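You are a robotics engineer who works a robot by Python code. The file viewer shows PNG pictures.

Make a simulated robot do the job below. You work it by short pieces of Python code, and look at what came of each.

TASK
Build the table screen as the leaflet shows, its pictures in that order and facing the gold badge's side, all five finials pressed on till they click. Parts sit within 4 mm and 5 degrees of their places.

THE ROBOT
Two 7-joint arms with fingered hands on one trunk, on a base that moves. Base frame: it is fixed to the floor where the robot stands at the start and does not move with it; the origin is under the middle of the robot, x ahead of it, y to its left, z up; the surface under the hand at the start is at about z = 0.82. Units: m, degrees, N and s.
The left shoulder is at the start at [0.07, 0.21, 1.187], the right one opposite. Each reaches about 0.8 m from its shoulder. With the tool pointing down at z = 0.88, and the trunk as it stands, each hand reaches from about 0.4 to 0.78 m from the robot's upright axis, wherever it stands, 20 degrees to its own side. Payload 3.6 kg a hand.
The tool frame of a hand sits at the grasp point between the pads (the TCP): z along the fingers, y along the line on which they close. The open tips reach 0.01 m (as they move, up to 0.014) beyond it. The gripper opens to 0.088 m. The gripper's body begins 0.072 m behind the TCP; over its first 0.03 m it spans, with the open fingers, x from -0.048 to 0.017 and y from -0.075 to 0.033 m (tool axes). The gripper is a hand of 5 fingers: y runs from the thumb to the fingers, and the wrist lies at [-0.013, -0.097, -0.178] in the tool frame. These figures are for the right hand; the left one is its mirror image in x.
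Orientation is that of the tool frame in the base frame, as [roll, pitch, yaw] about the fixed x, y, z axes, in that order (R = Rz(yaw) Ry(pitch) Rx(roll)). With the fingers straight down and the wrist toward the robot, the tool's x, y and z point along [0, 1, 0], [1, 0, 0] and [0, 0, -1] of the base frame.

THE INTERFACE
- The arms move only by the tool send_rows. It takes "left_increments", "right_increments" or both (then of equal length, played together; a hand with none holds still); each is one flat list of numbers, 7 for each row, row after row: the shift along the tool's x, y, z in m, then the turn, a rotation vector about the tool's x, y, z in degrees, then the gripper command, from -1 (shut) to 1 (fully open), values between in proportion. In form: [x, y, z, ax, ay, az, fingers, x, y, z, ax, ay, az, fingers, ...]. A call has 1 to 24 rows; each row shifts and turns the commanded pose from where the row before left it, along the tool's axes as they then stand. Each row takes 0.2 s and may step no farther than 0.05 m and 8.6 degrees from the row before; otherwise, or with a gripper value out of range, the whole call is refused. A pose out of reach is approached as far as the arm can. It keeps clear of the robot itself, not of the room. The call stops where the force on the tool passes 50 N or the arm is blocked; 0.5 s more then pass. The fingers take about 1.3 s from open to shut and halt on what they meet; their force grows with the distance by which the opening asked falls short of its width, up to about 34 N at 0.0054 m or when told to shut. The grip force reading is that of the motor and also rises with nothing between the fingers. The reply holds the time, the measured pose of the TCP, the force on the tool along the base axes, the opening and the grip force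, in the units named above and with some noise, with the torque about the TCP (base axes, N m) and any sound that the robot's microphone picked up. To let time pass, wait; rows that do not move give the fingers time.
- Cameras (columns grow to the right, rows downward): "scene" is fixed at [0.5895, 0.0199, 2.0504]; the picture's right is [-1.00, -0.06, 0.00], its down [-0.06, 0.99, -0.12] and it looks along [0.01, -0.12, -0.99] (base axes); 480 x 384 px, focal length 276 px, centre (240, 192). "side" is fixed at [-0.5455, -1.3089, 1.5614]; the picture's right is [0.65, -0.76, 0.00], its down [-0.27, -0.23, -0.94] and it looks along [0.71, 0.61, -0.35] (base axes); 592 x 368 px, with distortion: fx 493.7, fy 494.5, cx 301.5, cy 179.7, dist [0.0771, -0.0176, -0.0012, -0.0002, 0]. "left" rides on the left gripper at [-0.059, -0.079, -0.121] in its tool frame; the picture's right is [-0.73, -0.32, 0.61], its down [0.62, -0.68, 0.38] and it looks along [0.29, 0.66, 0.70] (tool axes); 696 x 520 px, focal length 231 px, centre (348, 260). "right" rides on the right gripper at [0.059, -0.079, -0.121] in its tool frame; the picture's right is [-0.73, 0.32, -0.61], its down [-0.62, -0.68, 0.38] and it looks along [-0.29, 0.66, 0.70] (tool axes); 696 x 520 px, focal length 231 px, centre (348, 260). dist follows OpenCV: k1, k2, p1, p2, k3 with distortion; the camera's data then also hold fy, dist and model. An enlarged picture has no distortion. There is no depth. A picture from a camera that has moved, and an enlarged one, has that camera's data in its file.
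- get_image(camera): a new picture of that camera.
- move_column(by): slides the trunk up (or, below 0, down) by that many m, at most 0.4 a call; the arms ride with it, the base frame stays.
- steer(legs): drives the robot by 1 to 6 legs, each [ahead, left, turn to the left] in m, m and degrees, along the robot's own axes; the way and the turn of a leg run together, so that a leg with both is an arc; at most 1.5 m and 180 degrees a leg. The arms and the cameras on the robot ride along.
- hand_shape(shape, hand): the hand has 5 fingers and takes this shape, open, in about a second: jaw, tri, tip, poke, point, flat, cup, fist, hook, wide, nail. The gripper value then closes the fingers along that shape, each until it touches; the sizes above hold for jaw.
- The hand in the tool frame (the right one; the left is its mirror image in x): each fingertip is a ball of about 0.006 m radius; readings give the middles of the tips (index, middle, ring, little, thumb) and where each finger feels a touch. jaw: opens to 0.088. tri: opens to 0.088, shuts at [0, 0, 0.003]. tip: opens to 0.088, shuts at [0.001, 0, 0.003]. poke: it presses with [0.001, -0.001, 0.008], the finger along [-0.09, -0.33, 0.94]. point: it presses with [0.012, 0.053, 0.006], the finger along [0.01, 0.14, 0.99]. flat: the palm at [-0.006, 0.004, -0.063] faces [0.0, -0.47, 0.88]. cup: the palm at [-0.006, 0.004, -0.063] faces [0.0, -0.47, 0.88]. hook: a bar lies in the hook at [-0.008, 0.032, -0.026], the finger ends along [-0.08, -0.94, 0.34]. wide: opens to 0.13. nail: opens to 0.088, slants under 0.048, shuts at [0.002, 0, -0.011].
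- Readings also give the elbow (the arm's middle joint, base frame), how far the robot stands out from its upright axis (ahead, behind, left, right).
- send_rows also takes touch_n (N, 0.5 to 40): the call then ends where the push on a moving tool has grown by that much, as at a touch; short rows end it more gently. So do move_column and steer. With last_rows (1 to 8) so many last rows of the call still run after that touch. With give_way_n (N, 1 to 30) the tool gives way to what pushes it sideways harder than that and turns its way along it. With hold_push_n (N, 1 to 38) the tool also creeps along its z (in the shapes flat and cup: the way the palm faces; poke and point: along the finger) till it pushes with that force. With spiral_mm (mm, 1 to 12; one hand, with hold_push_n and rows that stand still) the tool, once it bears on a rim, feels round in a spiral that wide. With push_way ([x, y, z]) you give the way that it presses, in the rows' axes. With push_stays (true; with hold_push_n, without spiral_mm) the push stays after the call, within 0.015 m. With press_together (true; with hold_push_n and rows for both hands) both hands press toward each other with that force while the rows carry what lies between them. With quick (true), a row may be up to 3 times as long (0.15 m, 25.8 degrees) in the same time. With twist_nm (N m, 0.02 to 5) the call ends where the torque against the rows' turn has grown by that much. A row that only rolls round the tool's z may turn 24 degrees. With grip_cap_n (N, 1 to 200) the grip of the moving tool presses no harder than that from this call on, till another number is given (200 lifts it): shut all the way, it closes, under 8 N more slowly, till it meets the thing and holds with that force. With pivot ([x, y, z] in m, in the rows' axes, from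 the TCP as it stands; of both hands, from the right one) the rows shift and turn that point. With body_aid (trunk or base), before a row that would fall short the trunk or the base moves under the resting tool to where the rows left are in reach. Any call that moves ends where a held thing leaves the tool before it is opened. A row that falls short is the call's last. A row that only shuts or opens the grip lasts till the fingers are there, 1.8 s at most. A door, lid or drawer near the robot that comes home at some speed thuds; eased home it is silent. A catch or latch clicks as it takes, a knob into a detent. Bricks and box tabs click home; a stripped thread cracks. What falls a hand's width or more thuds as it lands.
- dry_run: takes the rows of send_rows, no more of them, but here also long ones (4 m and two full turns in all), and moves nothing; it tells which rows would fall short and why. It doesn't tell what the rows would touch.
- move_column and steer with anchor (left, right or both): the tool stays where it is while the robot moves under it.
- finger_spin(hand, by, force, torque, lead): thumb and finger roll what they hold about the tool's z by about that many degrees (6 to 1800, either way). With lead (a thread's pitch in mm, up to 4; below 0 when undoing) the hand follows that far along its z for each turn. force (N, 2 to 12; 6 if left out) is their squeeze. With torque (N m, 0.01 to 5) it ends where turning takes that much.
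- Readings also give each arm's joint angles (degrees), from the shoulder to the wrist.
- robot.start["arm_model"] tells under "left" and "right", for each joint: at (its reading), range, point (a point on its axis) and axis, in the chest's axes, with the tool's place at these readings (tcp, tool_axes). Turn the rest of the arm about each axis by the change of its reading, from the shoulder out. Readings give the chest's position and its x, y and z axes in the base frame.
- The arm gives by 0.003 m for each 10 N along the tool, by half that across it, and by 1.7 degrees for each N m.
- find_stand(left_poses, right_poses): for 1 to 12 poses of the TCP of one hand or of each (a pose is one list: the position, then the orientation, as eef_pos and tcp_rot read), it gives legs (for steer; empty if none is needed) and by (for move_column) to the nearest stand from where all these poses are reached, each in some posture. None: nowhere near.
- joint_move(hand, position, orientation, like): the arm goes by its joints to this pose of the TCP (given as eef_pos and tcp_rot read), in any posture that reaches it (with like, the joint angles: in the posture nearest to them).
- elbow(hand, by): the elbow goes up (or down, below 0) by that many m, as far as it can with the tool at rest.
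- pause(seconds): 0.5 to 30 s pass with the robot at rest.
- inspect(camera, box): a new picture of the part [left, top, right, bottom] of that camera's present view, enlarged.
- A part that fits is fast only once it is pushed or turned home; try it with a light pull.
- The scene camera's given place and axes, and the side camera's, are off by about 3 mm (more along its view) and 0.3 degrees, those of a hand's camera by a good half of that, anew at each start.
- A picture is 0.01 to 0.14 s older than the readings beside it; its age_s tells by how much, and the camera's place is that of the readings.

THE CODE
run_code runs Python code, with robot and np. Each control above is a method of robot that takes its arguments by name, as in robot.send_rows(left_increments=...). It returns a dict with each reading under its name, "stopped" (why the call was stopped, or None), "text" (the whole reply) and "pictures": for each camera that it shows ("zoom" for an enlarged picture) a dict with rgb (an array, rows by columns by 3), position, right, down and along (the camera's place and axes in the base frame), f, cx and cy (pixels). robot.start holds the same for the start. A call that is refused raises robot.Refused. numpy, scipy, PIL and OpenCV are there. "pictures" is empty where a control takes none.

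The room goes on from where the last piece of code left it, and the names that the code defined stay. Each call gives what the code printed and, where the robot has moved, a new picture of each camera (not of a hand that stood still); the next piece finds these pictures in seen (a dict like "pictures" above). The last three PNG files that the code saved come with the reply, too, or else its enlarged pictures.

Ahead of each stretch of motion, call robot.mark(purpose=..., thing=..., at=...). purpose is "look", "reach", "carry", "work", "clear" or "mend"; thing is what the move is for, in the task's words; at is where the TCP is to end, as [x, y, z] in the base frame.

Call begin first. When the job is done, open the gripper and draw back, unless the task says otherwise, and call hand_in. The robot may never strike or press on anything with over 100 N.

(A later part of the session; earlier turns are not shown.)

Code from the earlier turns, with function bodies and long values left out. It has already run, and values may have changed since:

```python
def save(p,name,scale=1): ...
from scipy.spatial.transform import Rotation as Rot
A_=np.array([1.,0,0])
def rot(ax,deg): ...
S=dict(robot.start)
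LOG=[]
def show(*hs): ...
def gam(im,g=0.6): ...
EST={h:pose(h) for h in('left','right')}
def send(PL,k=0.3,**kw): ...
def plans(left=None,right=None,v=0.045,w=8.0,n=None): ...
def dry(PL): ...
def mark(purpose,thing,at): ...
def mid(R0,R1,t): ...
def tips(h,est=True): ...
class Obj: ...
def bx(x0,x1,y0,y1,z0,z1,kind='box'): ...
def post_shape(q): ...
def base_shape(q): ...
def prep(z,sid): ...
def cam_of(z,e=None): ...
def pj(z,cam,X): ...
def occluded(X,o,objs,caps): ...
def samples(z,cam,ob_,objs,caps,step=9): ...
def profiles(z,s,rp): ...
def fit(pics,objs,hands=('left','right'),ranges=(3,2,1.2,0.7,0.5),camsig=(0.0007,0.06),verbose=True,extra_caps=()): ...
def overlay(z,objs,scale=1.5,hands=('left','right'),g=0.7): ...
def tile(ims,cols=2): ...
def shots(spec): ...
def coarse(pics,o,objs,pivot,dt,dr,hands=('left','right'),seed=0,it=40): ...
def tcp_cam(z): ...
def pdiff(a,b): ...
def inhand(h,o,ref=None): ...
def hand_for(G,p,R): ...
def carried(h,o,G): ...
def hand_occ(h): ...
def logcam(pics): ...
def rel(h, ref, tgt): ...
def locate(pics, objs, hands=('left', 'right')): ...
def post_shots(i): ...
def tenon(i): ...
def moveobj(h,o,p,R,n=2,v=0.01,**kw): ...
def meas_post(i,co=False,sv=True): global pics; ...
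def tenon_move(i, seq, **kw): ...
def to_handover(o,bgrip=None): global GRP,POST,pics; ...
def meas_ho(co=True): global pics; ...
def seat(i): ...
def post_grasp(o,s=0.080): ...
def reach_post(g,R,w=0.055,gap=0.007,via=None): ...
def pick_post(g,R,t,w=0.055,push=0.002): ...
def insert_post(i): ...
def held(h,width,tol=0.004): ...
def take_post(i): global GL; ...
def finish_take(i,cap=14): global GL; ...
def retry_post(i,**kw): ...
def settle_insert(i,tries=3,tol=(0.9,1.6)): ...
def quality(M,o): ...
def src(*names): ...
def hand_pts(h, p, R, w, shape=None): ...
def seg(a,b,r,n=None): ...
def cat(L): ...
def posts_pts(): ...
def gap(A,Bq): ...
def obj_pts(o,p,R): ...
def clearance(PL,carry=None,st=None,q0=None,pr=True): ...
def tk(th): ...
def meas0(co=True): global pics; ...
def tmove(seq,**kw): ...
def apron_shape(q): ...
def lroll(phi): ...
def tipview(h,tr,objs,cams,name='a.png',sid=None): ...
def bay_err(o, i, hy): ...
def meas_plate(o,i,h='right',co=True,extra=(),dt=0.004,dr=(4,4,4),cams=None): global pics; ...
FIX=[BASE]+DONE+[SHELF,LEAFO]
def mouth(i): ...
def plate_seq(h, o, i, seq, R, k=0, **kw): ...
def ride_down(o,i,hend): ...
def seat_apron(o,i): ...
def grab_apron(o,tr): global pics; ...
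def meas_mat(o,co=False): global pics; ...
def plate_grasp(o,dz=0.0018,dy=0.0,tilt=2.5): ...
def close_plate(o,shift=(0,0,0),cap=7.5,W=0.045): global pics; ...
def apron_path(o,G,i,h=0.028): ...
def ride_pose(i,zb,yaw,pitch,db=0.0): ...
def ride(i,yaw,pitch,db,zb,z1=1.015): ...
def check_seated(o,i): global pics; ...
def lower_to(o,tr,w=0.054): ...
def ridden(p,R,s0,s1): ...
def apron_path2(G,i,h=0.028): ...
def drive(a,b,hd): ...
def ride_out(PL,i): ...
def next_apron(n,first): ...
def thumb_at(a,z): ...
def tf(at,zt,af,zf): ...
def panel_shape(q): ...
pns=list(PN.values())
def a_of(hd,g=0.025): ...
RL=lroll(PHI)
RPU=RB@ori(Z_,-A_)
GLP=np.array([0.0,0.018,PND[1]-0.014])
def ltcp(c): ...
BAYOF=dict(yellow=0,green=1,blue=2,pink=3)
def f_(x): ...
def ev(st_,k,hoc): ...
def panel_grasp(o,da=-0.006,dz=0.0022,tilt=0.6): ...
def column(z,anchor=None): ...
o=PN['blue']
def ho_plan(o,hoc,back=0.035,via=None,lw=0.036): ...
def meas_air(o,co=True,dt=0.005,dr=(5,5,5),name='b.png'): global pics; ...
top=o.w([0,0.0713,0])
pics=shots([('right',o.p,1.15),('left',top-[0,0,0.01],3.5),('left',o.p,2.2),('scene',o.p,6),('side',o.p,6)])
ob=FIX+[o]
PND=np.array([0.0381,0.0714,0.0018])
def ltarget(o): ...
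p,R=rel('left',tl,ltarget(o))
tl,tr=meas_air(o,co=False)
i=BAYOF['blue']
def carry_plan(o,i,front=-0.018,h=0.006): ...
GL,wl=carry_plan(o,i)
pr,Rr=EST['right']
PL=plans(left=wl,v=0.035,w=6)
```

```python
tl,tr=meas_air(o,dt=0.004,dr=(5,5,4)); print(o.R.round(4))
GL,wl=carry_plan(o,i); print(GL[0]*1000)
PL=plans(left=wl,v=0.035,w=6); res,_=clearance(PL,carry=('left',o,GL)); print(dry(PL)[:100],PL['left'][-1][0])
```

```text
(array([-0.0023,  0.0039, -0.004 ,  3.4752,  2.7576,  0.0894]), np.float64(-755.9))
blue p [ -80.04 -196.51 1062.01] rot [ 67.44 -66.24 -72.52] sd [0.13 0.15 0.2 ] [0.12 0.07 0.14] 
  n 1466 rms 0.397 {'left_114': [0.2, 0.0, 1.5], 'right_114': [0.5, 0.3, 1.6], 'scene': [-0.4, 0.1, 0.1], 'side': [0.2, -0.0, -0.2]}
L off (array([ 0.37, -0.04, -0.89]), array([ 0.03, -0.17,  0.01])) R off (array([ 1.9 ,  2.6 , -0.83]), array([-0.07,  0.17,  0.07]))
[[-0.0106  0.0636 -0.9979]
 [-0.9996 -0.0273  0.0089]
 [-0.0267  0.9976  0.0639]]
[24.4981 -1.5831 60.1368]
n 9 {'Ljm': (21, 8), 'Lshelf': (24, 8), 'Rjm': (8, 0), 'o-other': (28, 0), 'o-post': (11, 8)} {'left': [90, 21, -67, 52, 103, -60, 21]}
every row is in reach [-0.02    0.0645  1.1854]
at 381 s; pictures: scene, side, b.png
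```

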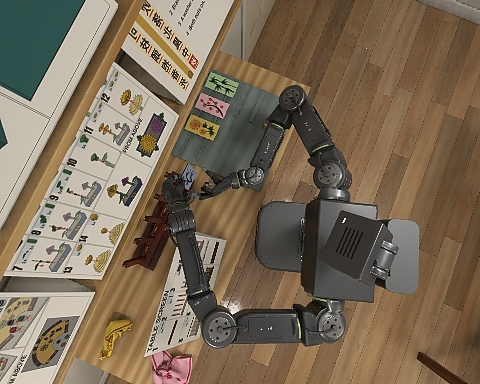

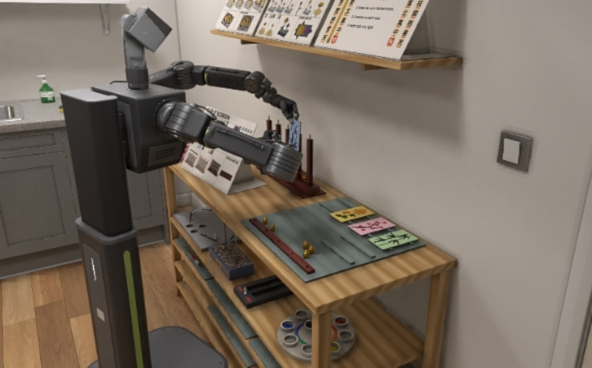

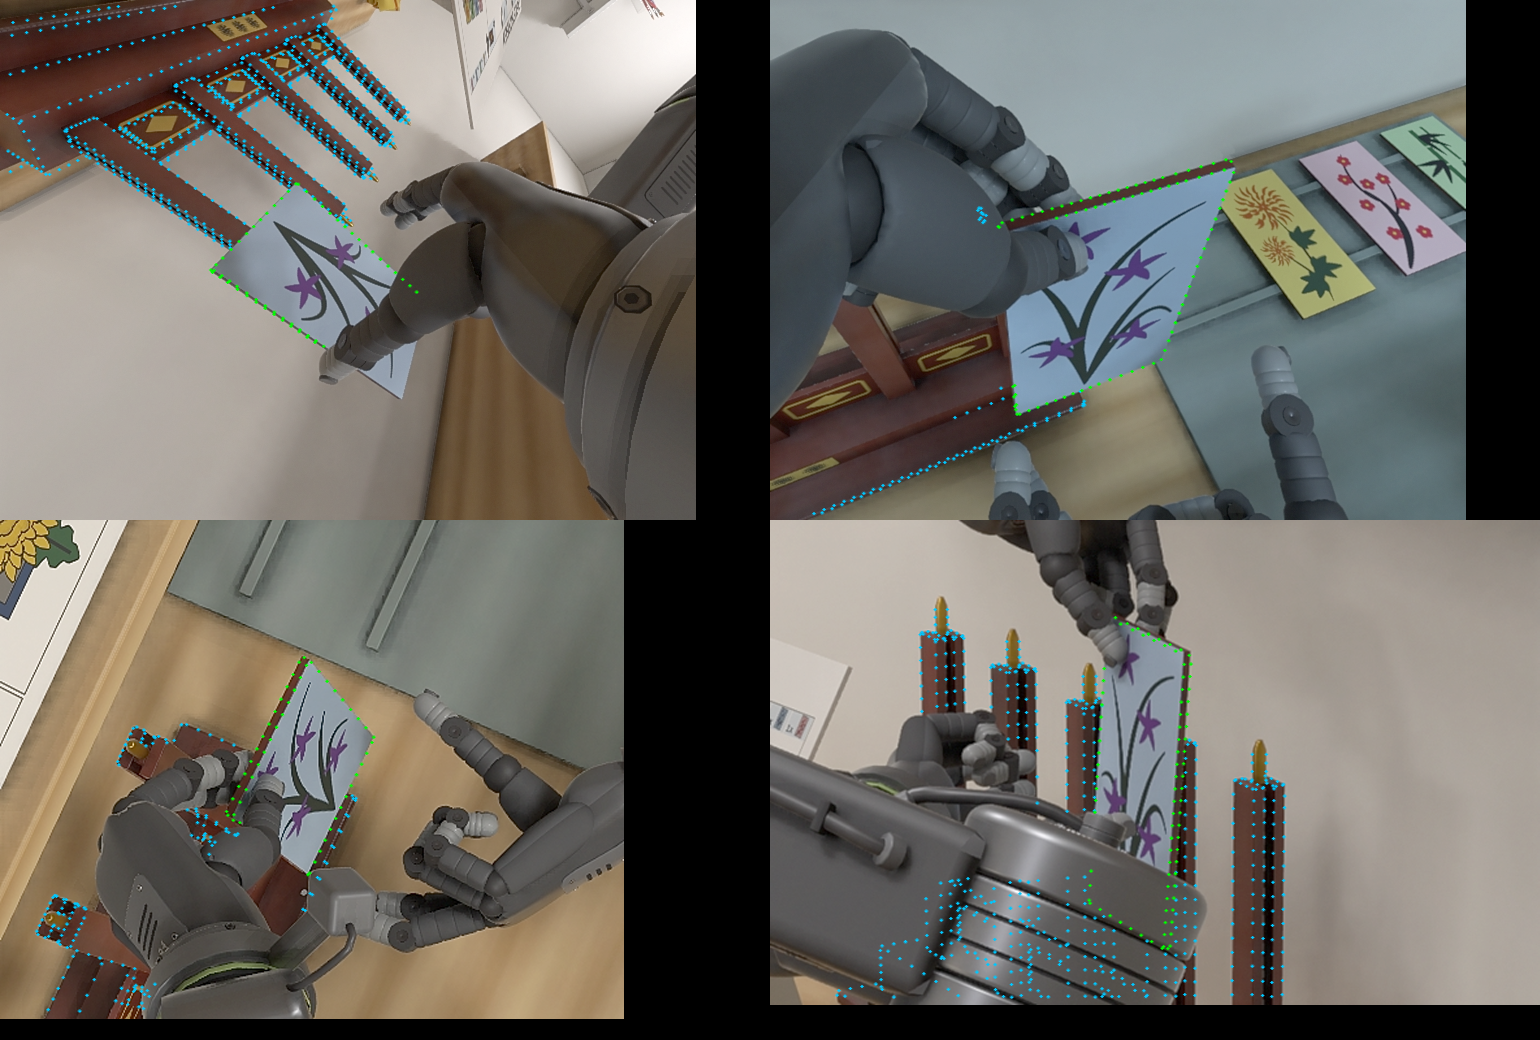

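```python
mark('carry','blue picture panel',PL['left'][-1][0]+[0.018,0,-0.11])
send(PL); carried('left',o,GL); show('left')
def meas_panel(o,i,co=True,dt=0.004,dr=(4,4,4)):
    m=mouth(i); cm=m+[0,0,0.01]
    meas_plate(o,i,h='left',co=co,dt=dt,dr=dr,cams=[('right',cm,4.5),('right',m-[0,0.02,0.03],2.0),('left',cm,4.5),('left',o.p,2.0),('scene',cm,6),('side',cm+[0,0,0.03],6)])
    g=inhand('left',o,tcp_cam(pics[2])); print('in hand',(g[0]*1000).round(1),np.degrees(Rot.from_matrix(g[1]@(RL.T@RPU).T).as_rotvec()).round(2),'R',np.degrees(Rot.from_matrix(o.R@RPU.T).as_rotvec()).round(2))
g=inhand('left',o); print(np.degrees(Rot.from_matrix(GL[1]@(RL.T@RPU).T).as_rotvec()).round(2))
meas_panel(o,i)
```

```text
>> left_touch [[-0.005, 0.0025, 0.0025], [0.0101, 0.0021, 0.0035], None, None, [0.001, -0.0024, 0.002]]
  >> left joints allow a turn about the tool's z of [40.0, -60.0]
left p [-0.0211  0.0634  1.1842] y [ 0.999 -0.009  0.044] z [ 0.027 -0.654 -0.756] w 0.0 gf 14.9 F [ 0.6  0.3 -0.3] q [ 96  24 -80  54 115 -55  20] el [-0.41  0.22  1.24]
[ 1.45  2.77 -1.87]
(array([-0.001 ,  0.0013,  0.0013,  0.2369,  0.696 , -1.6972]), np.float64(-1338.6))
blue p [ -21.77   44.9  1124.6 ] rot [ 68.24 -69.77 -71.09] sd [0.07 0.1  0.1 ] [0.08 0.04 0.07] 
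  n 3966 rms 0.36 {'left_115': [-0.1, -1.4, -0.1], 'right_115': [1.0, 0.6, 3.3], 'scene': [-0.1, -0.2, -0.0], 'side': [0.0, -0.2, -0.2]}
bay [[-22.53   1.68   6.5 ]
 [-20.15   1.6    6.98]] 0.7 [[-0.005, 0.0025, 0.0025], [0.0101, 0.0021, 0.0035], None, None, [0.001, -0.0024, 0.002]]
in hand [24.8 -3.7 58.2] [ 3.24  3.15 -1.  ] R [ 0.37  0.7  -1.69]
at 384 s; pictures: scene, left, side, b.png
```

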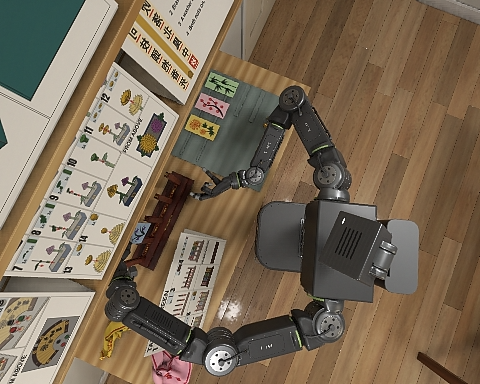

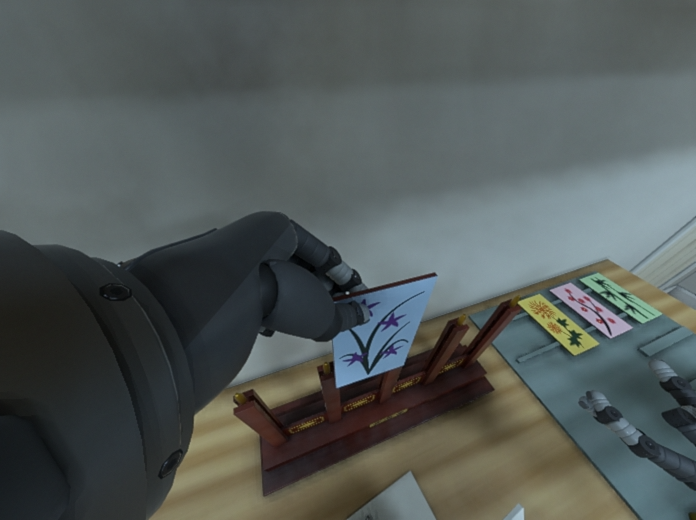

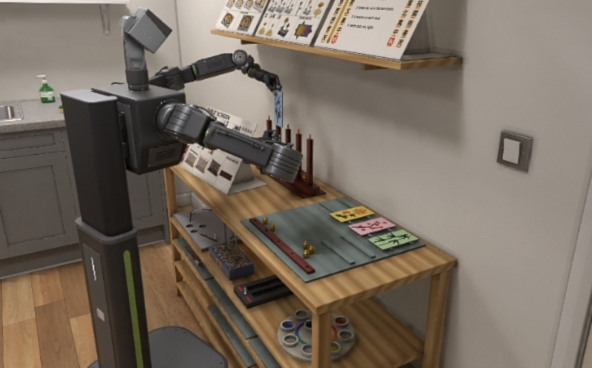

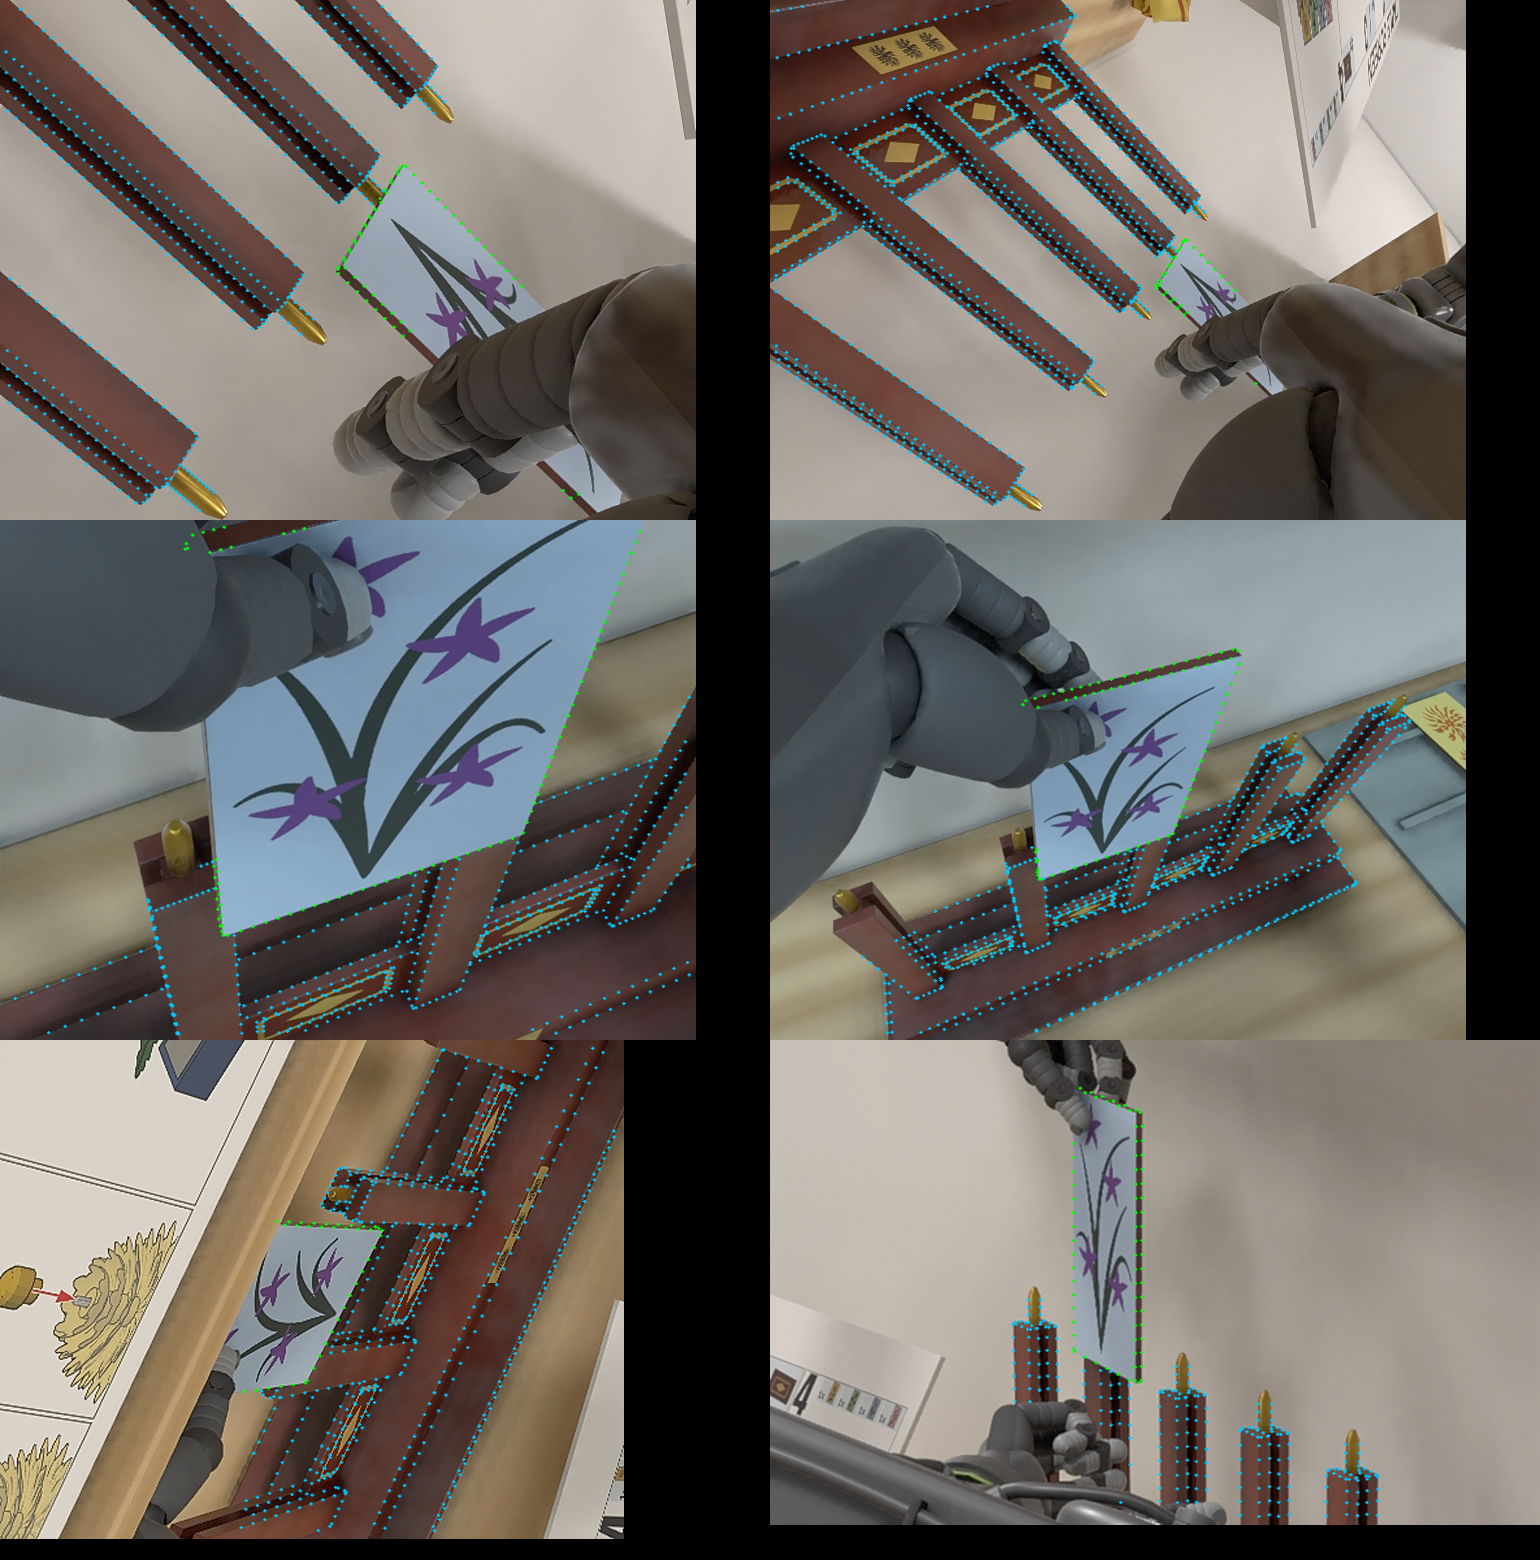

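```python
plate_seq('left',o,i,[(-16,0,5.5),(-6,0,4),(0,0,3),(0,0,3)],RPU); show('left')
meas_panel(o,i,dt=0.003,dr=(2,2,3))
```

```text
>> left_touch [[-0.0057, 0.0002, 0.0037], [0.0074, 0.0038, 0.004], None, None, [0.0034, -0.0023, 0.0021]]
  >> left joints allow a turn about the tool's z of [30.0, -50.0]
left p [-0.0005  0.062   1.1796] y [0.998 0.018 0.053] z [ 0.051 -0.656 -0.753] w 0.0 gf 14.6 F [ 0.4 -0.3 -0.3] q [ 96  20 -79  46 114 -55  17] el [-0.4   0.2   1.24]
(array([-0.003 ,  0.0012, -0.003 , -1.9822,  1.3363,  1.5857]), np.float64(-586.0))
blue p [  -5.07   43.88 1117.85] rot [ 67.43 -67.72 -66.2 ] sd [0.15 0.21 0.13] [0.22 0.13 0.16] 
  n 4004 rms 0.377 {'left_116': [-0.2, 0.5, 0.5], 'right_116': [0.9, 0.5, 3.4], 'scene': [-0.1, -0.3, -0.0], 'side': [-0.0, -0.2, -0.2]}
bay [[-3.89 -3.13  1.84]
 [-6.94 -3.32 -1.66]] 1.42 [[-0.0057, 0.0002, 0.0037], [0.0074, 0.0038, 0.004], None, None, [0.0034, -0.0023, 0.0021]]
in hand [27.3 -8.  59.9] [ 2.53  0.42 -3.79] R [-2.66  1.37  2.36]
at 385 s; pictures: scene, left, side, b.png
```

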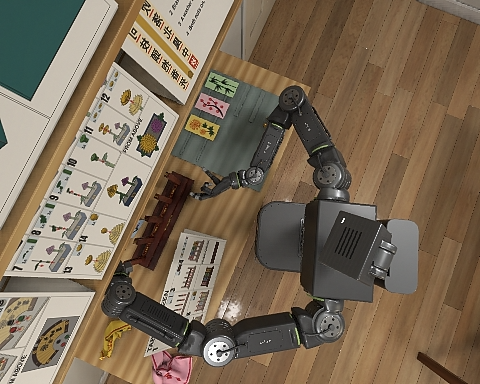

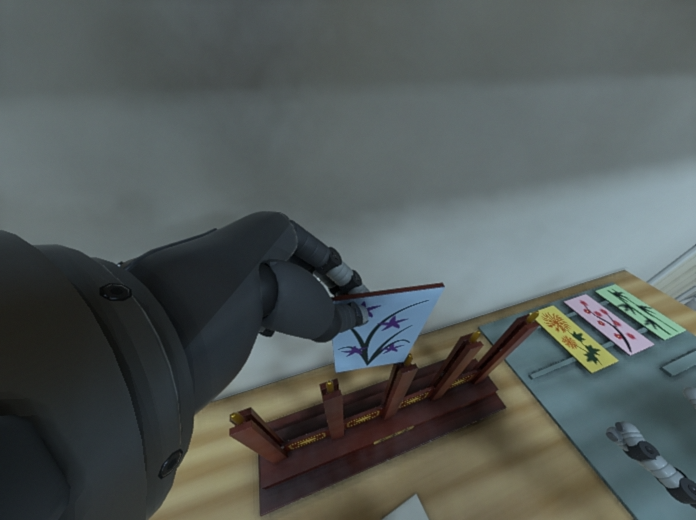

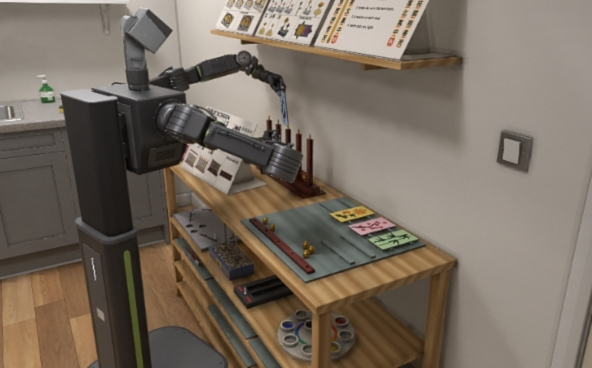

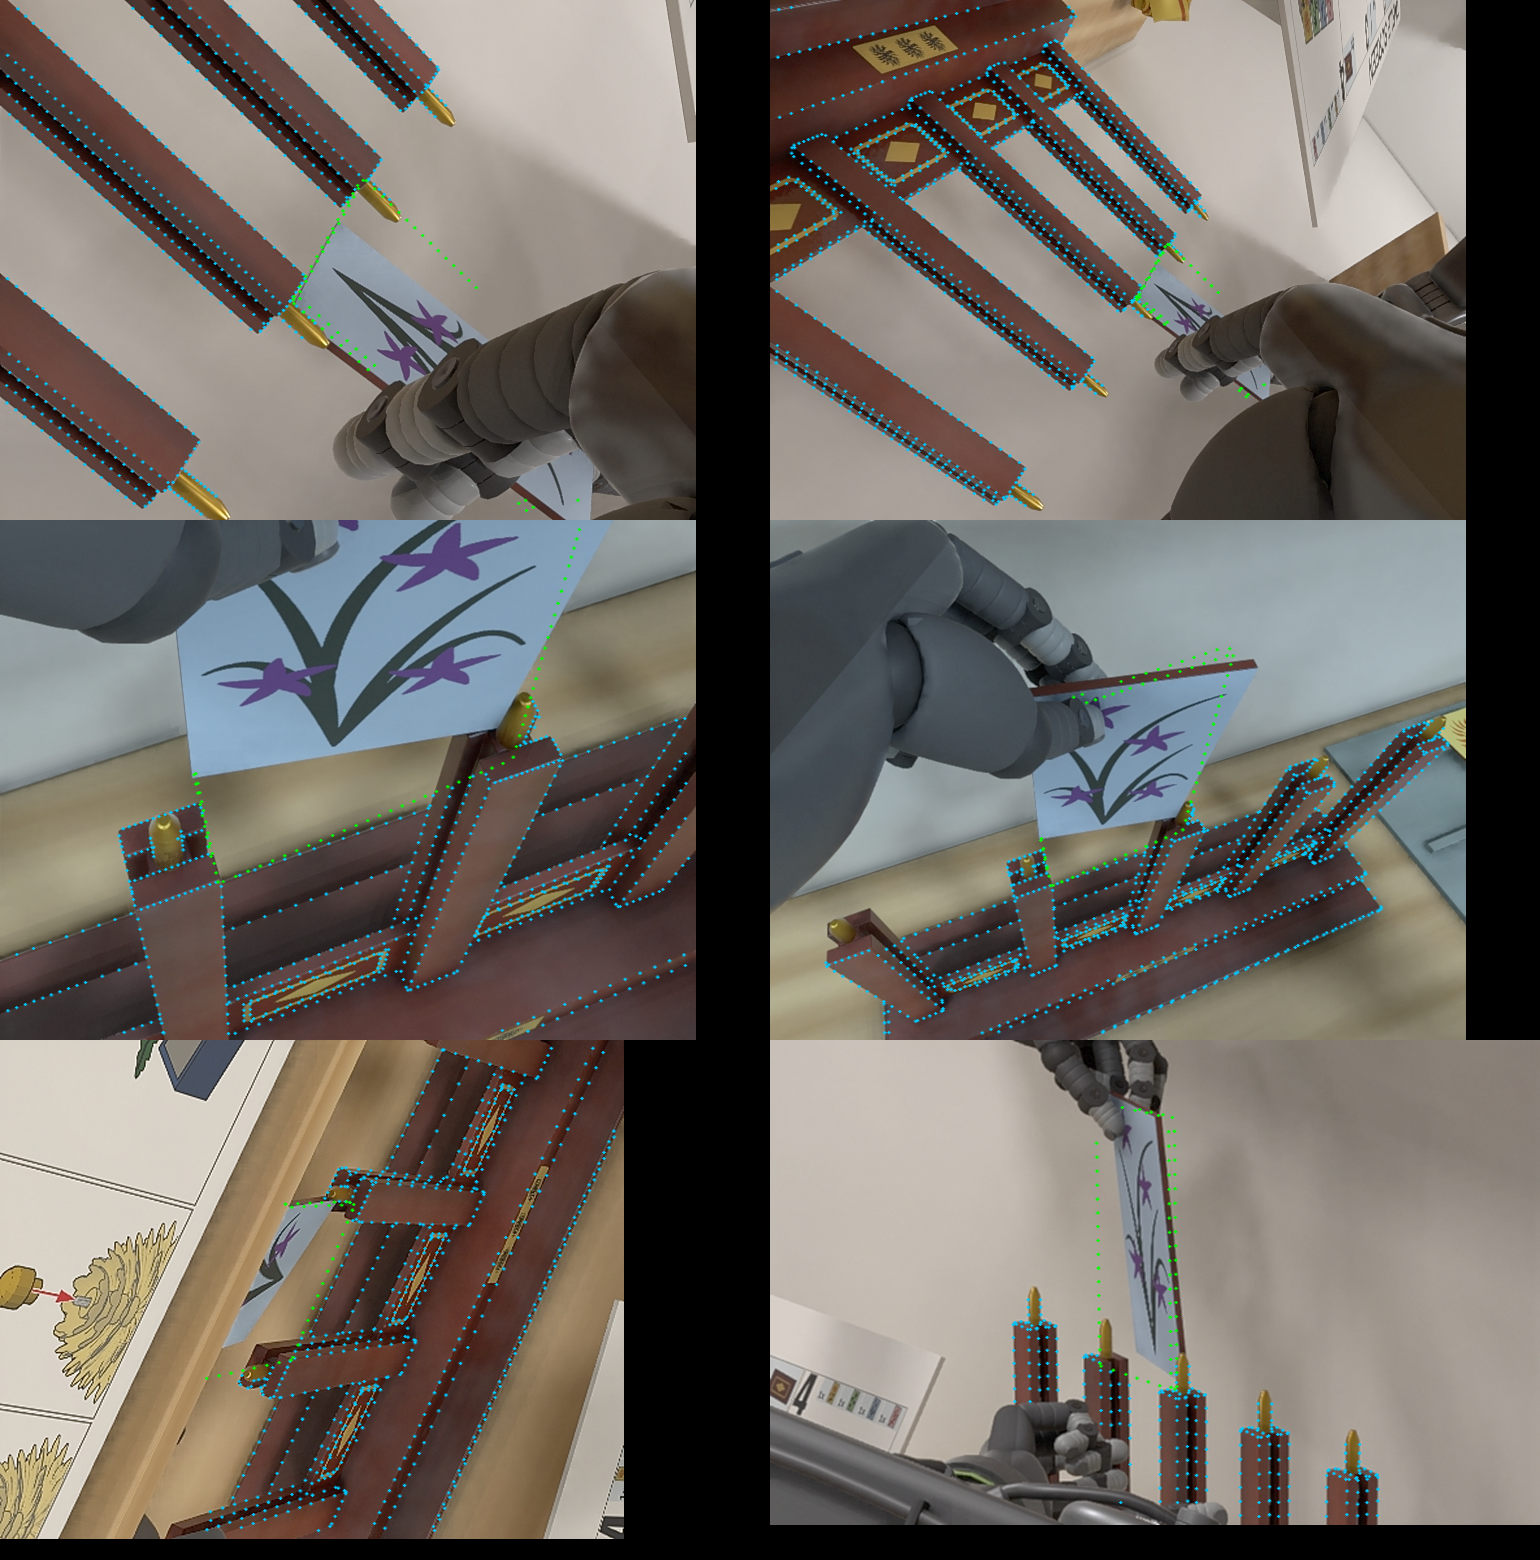

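```python
GL1=inhand('left',o)
o.p,o.R=mouth(i)+[0,0,0.0744],RPU.copy()
piv=EST['left'][0]+EST['left'][1][:,2]*0.003
ob=FIX+[o]
print(coarse(pics,o,ob,piv,0.005,[6,16,16]))
print(coarse(pics,o,ob,piv,0.003,[3,3,3]))
fit(pics,ob,ranges=(2,1.2,0.7,0.5)); print('bay',*bay_err(o,i,o.par[1]))
g=inhand('left',o,tcp_cam(pics[2])); print('in hand',(g[0]*1000).round(1),np.degrees(Rot.from_matrix(g[1]@(RL.T@RPU).T).as_rotvec()).round(2),'R',np.degrees(Rot.from_matrix(o.R@RPU.T).as_rotvec()).round(2))
save(tile([overlay(z,ob,1.0 if z['cam'] in('left','right') else 1.3) for z in pics]),'b.png')
for l in LOG[-6:]: print(l['left_fingertips'],l.get('left_touch'),l['left_finger_force'])
```

```text
(array([ 0.0002, -0.0004,  0.0002, -0.9824, -5.3465, -8.9942]), np.float64(-1057.9))
(array([ 0.0002, -0.0002, -0.    ,  0.0427,  0.0286, -0.143 ]), np.float64(-960.3))
blue p [   1.47   42.14 1121.38] rot [ 67.96 -80.36 -72.45] sd [0.06 0.09 0.11] [0.09 0.04 0.08] 
  n 4228 rms 0.364 {'left_116': [-0.2, 0.5, 0.5], 'right_116': [0.9, 0.5, 3.4], 'scene': [-0.1, -0.3, -0.0], 'side': [-0.0, -0.2, -0.2]}
bay [[ 3.23 -2.93  4.25]
 [15.35 -3.93  3.44]] -5.42
in hand [23.8 -1.4 58.7] [4.58 1.68 9.31] R [-1.04 -5.36 -9.02]
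[[-0.0067, 0.024, 0.0031], [0.0077, 0.024, 0.0029], [0.0211, -0.0053, -0.0461], [0.0313, -0.0068, -0.0518], [0.0008, -0.0241, 0.0013]] None 0.1
[[-0.0074, 0.0151, 0.0024], [0.0081, 0.0139, 0.0029], [0.0212, -0.0063, -0.0474], [0.03, -0.0068, -0.0522], [-0.0015, -0.0128, 0.0022]] None 0.0
[[-0.0079, 0.0051, 0.0031], [0.0092, 0.0042, 0.0029], [0.0212, -0.0057, -0.051], [0.0299, -0.0065, -0.0564], [0.0, -0.006, 0.0017]] [[-0.0085, 0.0022, 0.0034], [0.0084, 0.0015, 0.0031], None, None, [0.0003, -0.0024, 0.0022]] 14.4
[[-0.0058, 0.0047, 0.0032], [0.0092, 0.0042, 0.0029], [0.0208, -0.0048, -0.0548], [0.0313, -0.0055, -0.0588], [0.0, -0.006, 0.0017]] [[-0.0065, 0.0021, 0.003], [0.0092, 0.0019, 0.0029], None, None, [0.0009, -0.0021, 0.0021]] 15.1
[[-0.0058, 0.0047, 0.0032], [0.0092, 0.0042, 0.0029], [0.0208, -0.0048, -0.0548], [0.0313, -0.0055, -0.0588], [0.0007, -0.0061, 0.0022]] [[-0.005, 0.0025, 0.0025], [0.0101, 0.0021, 0.0035], None, None, [0.001, -0.0024, 0.002]] 14.9
[[-0.0062, 0.0038, 0.0028], [0.0057, 0.0063, 0.0038], [0.0208, -0.0048, -0.0548], [0.0313, -0.0055, -0.0588], [0.0033, -0.0059, 0.0022]] [[-0.0057, 0.0002, 0.0037], [0.0074, 0.0038, 0.004], None, None, [0.0034, -0.0023, 0.0021]] 14.6
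at 385 s; pictures: b.png
```

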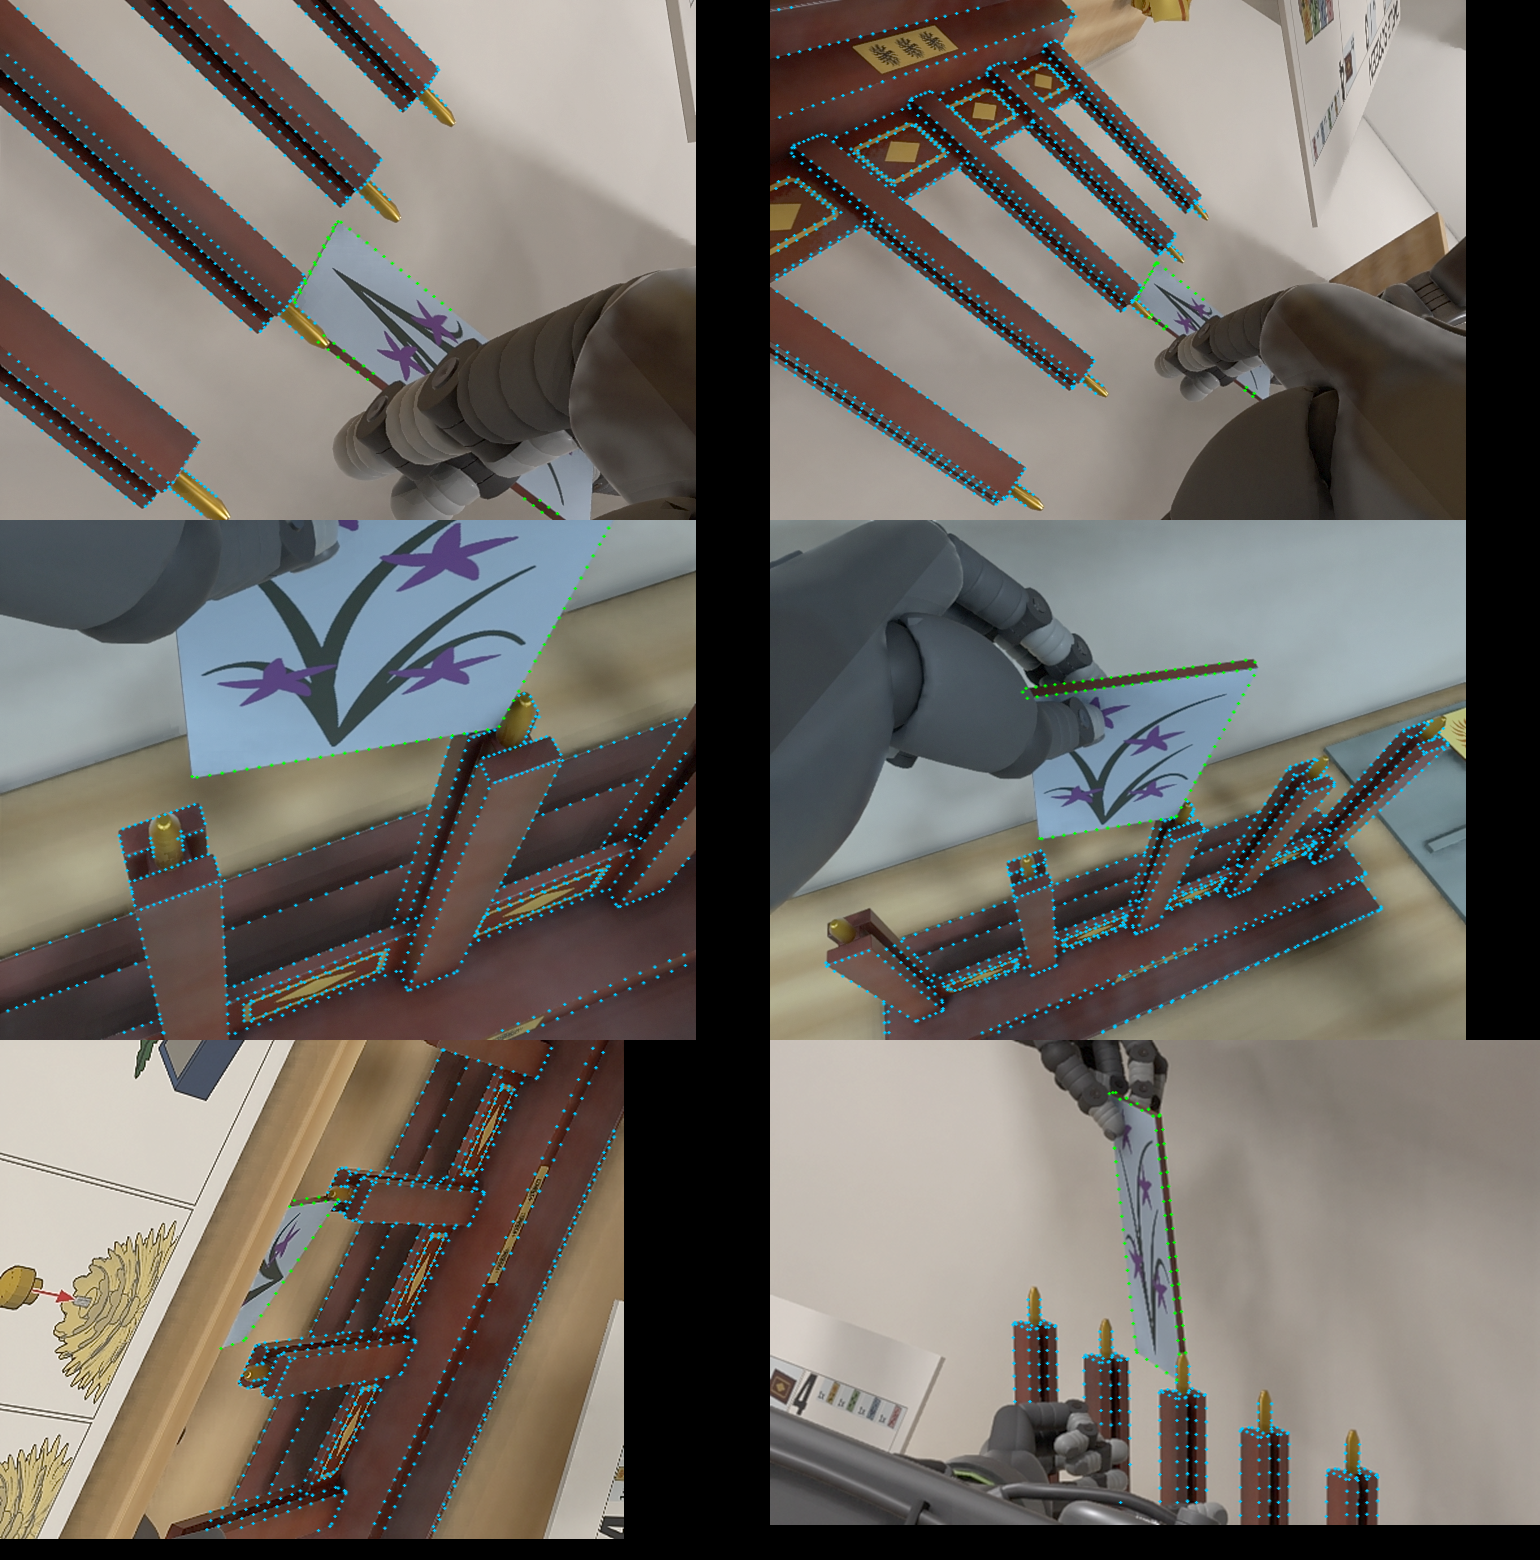

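```python
GL=inhand('left',o); ph,Rh=hand_for(GL,mouth(i)+[0,0,0.004+o.par[1]],RPU)
PL=plans(left=[(ph,Rh)],v=0.005,w=4); clearance(PL,carry=('left',o,GL)); print(dry(PL)[:300],ph,Rh.round(3))
for p,R,w in PL['left']:
    q=Obj('t',panel_shape,p+R@GL[0],R@GL[1],par=PND); print(bay_err(q,i,PND[1])[0].tolist())
```

```text
n 4 {'Ljm': (23, 3), 'Lshelf': (15, 3), 'Rjm': (7, 0), 'o-post': (0, 0)} {'left': [94, 19, -73, 51, 97, -58, 36]}
every row is in reach [-0.0016  0.0637  1.1822] [[-0.16   0.984  0.084]
 [ 0.754  0.177 -0.632]
 [-0.637 -0.038 -0.77 ]]
[[2.72, -2.41, 4.19], [12.84, -3.12, 3.43]]
[[1.64, -1.4, 4.08], [7.76, -1.69, 3.54]]
[[0.5, -0.44, 4.02], [2.62, -0.51, 3.81]]
[[-0.1, 0.02, 4.0], [0.02, -0.03, 4.0]]
at 385 s; pictures: scene, side
```

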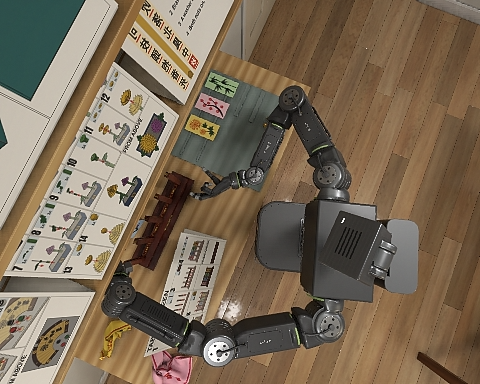

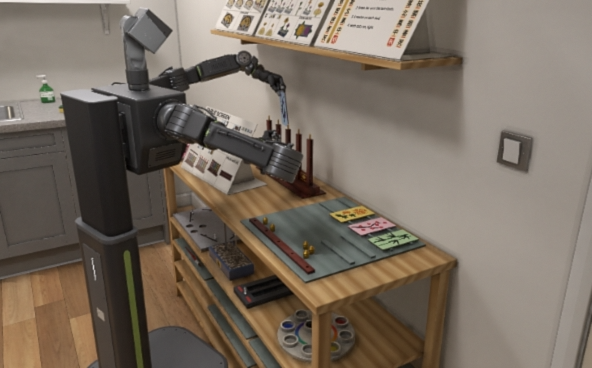

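```python
send(PL,k=0); carried('left',o,GL); show('left'); print(S['left_fingertips'])
def meas_panel(o,i,co=True,dt=0.004,dr=(6,10,10),hy=None):
    global pics
    m=mouth(i); cm=m+[0,0,0.01]
    pics=shots([('right',cm,4.5),('right',m-[0,0.02,0.03],2.0),('left',cm,4.5),('left',o.p,2.0),('scene',cm,6),('side',cm+[0,0,0.03],6)])
    ob=FIX+[o]; o.st=0.004;o.sr=4; locate(pics,ob); piv=EST['left'][0]+EST['left'][1][:,2]*0.003
    if co: print(coarse(pics,o,ob,piv,dt,list(dr)))
    fit(pics,ob,ranges=(2,1.2,0.7,0.5)); print('bay',*bay_err(o,i,o.par[1]),LOG[-1].get('left_touch'))
    save(tile([overlay(z,ob,1.0 if z['cam'] in('left','right') else 1.3) for z in [pics[k] for k in(0,2,3,5)]]),'b.png')
    g=inhand('left',o,tcp_cam(pics[2])); print('in hand',(g[0]*1000).round(1),np.degrees(Rot.from_matrix(g[1]@(RL.T@RPU).T).as_rotvec()).round(2),'R',np.degrees(Rot.from_matrix(o.R@RPU.T).as_rotvec()).round(2))
meas_panel(o,i)
```

```text
>> left_touch [[-0.0044, 0.0018, 0.0025], [0.0071, 0.002, 0.0031], None, None, [0.0004, -0.0024, 0.003]]
  >> left joints allow a turn about the tool's z of [40.0, -40.0]
left p [-0.0021  0.0637  1.181 ] y [ 0.984  0.175 -0.04 ] z [ 0.081 -0.631 -0.772] w 0.0 gf 15.2 F [ 0.4  0.6 -0.6] q [100  21 -88  52 111 -53  34] el [-0.4   0.21  1.26]
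[[-0.005, 0.0054, 0.0029], [0.0072, 0.0067, 0.0033], [0.0208, -0.0048, -0.0548], [0.0313, -0.0055, -0.0588], [0.0014, -0.0056, 0.0019]]
(array([ 0.0008,  0.0006, -0.0002,  0.6565,  3.7865,  4.943 ]), np.float64(-1202.0))
blue p [  -2.75   44.93 1121.27] rot [ 69.23 -62.54 -67.81] sd [0.07 0.09 0.09] [0.07 0.04 0.08] 
  n 4071 rms 0.37 {'left_117': [0.9, -1.4, 1.7], 'right_117': [1.1, 0.5, 3.4], 'scene': [-0.2, -0.3, -0.1], 'side': [-0.0, -0.1, -0.2]}
bay [[-2.99  1.92  3.05]
 [-9.37  1.59  4.11]] 3.74 [[-0.0044, 0.0018, 0.0025], [0.0071, 0.002, 0.0031], None, None, [0.0004, -0.0024, 0.003]]
in hand [25.2 -3.1 58.5] [4.48 2.48 3.37] R [0.63 3.77 4.92]
at 387 s; pictures: scene, left, side, b.png
```

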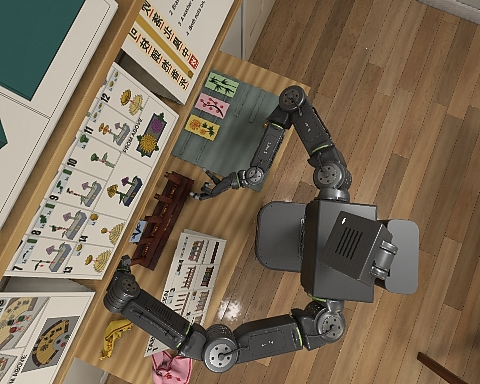

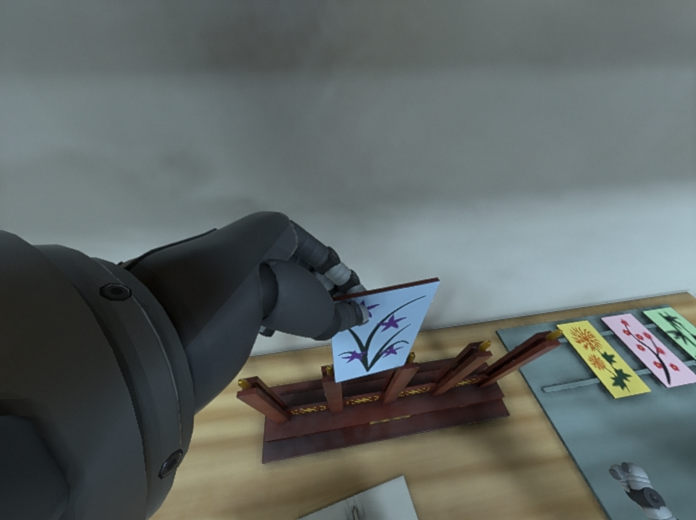

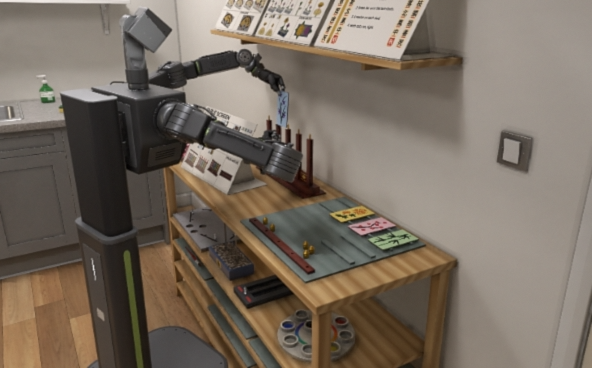

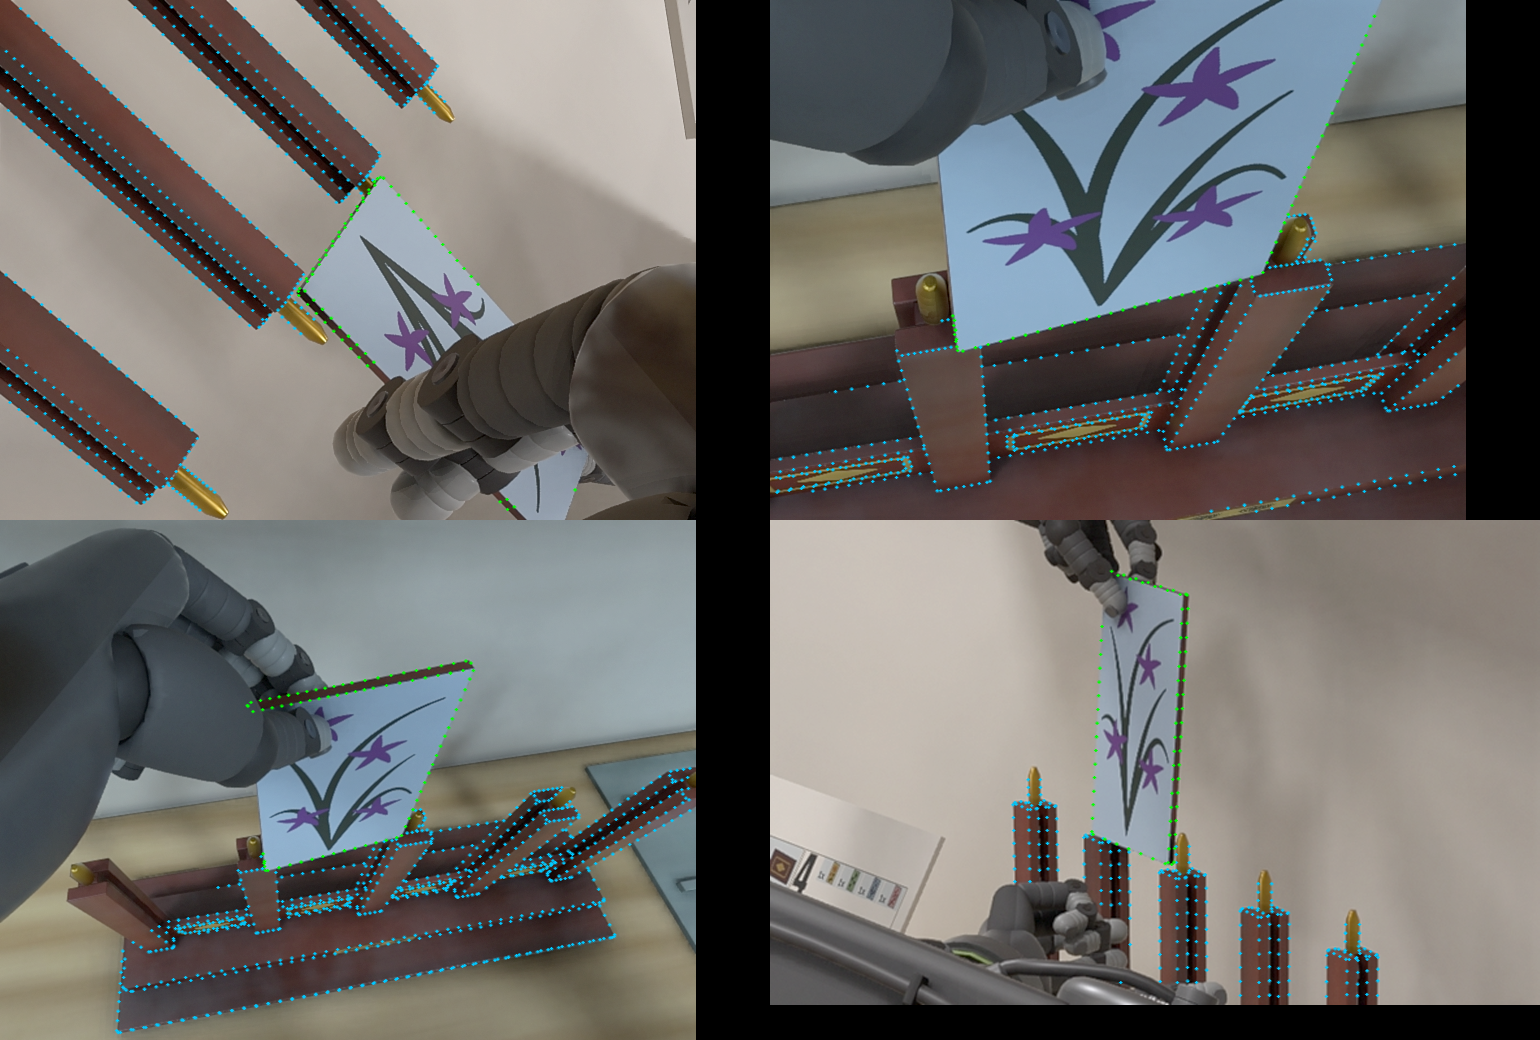

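```python
def corner_pose(o,i,side,off,R):
    # pose of the panel with its bottom corner (side +1 right, -1 left) at off (mm) from its place at the groove mouth
    c=mouth(i)+[0,-side*o.par[0],0]+np.array(off)*1e-3
    return c-R@np.array([side*o.par[0],-o.par[1],0]),R
RT2=rot(A_,2.0)@RPU
GL=inhand('left',o); ph,Rh=hand_for(GL,*corner_pose(o,i,1,[0,0,2.0],RT2))
PL=plans(left=[(ph,Rh)],v=0.005,w=3); clearance(PL,carry=('left',o,GL))
for p,R,w in PL['left']:
    q=Obj('t',panel_shape,p+R@GL[0],R@GL[1],par=PND); print(bay_err(q,i,PND[1])[0].tolist())
send(PL,k=0); carried('left',o,GL); show('left'); print(S['left_fingertips'])
meas_panel(o,i)
```

```text
n 4 {'Ljm': (24, 3), 'Lshelf': (16, 0), 'Rjm': (7, 0), 'o-post': (1, 3)} {'left': [93, 19, -71, 51, 99, -57, 28]}
[[-2.54, 1.62, 2.85], [-7.83, 1.38, 4.15]]
[[-1.6, 1.01, 2.48], [-4.72, 0.87, 4.29]]
[[-0.61, 0.36, 2.15], [-1.57, 0.27, 4.52]]
[[-0.11, 0.02, 1.99], [0.01, -0.07, 4.66]]
  >> left_touch [[-0.0074, 0.0006, 0.0031], [0.005, 0.0023, 0.0025], None, None, [-0.0001, -0.0022, 0.0027]]
  >> left joints allow a turn about the tool's z of [40.0, -50.0]
left p [-0.0021  0.0568  1.1823] y [0.995 0.093 0.027] z [ 0.08  -0.626 -0.776] w 0.0 gf 15.1 F [ 0.3  0.4 -1. ] q [ 98  21 -85  52 112 -51  27] el [-0.4   0.21  1.25]
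[[-0.0069, 0.005, 0.0029], [0.0047, 0.0063, 0.0034], [0.0208, -0.0048, -0.0548], [0.0313, -0.0055, -0.0588], [-0.0003, -0.0062, 0.0028]]
(array([-0.001 , -0.0007,  0.001 , -0.4816, -0.3296,  0.2061]), np.float64(-1165.4))
blue p [  -1.88   40.07 1122.33] rot [ 70.72 -68.58 -70.04] sd [0.07 0.09 0.14] [0.08 0.04 0.08] 
  n 4200 rms 0.366 {'left_118': [-0.3, 0.4, -0.0], 'right_118': [0.9, 0.5, 3.3], 'scene': [-0.1, -0.3, -0.1], 'side': [-0.1, -0.2, -0.1]}
bay [[-0.13 -1.79  3.5 ]
 [-0.29 -1.86  5.5 ]] -0.32 [[-0.0074, 0.0006, 0.0031], [0.005, 0.0023, 0.0025], None, None, [-0.0001, -0.0022, 0.0027]]
in hand [24.6 -3.  58.4] [4.26 2.34 3.49] R [ 1.5  -0.31  0.21]
at 388 s; pictures: scene, left, side, b.png
```

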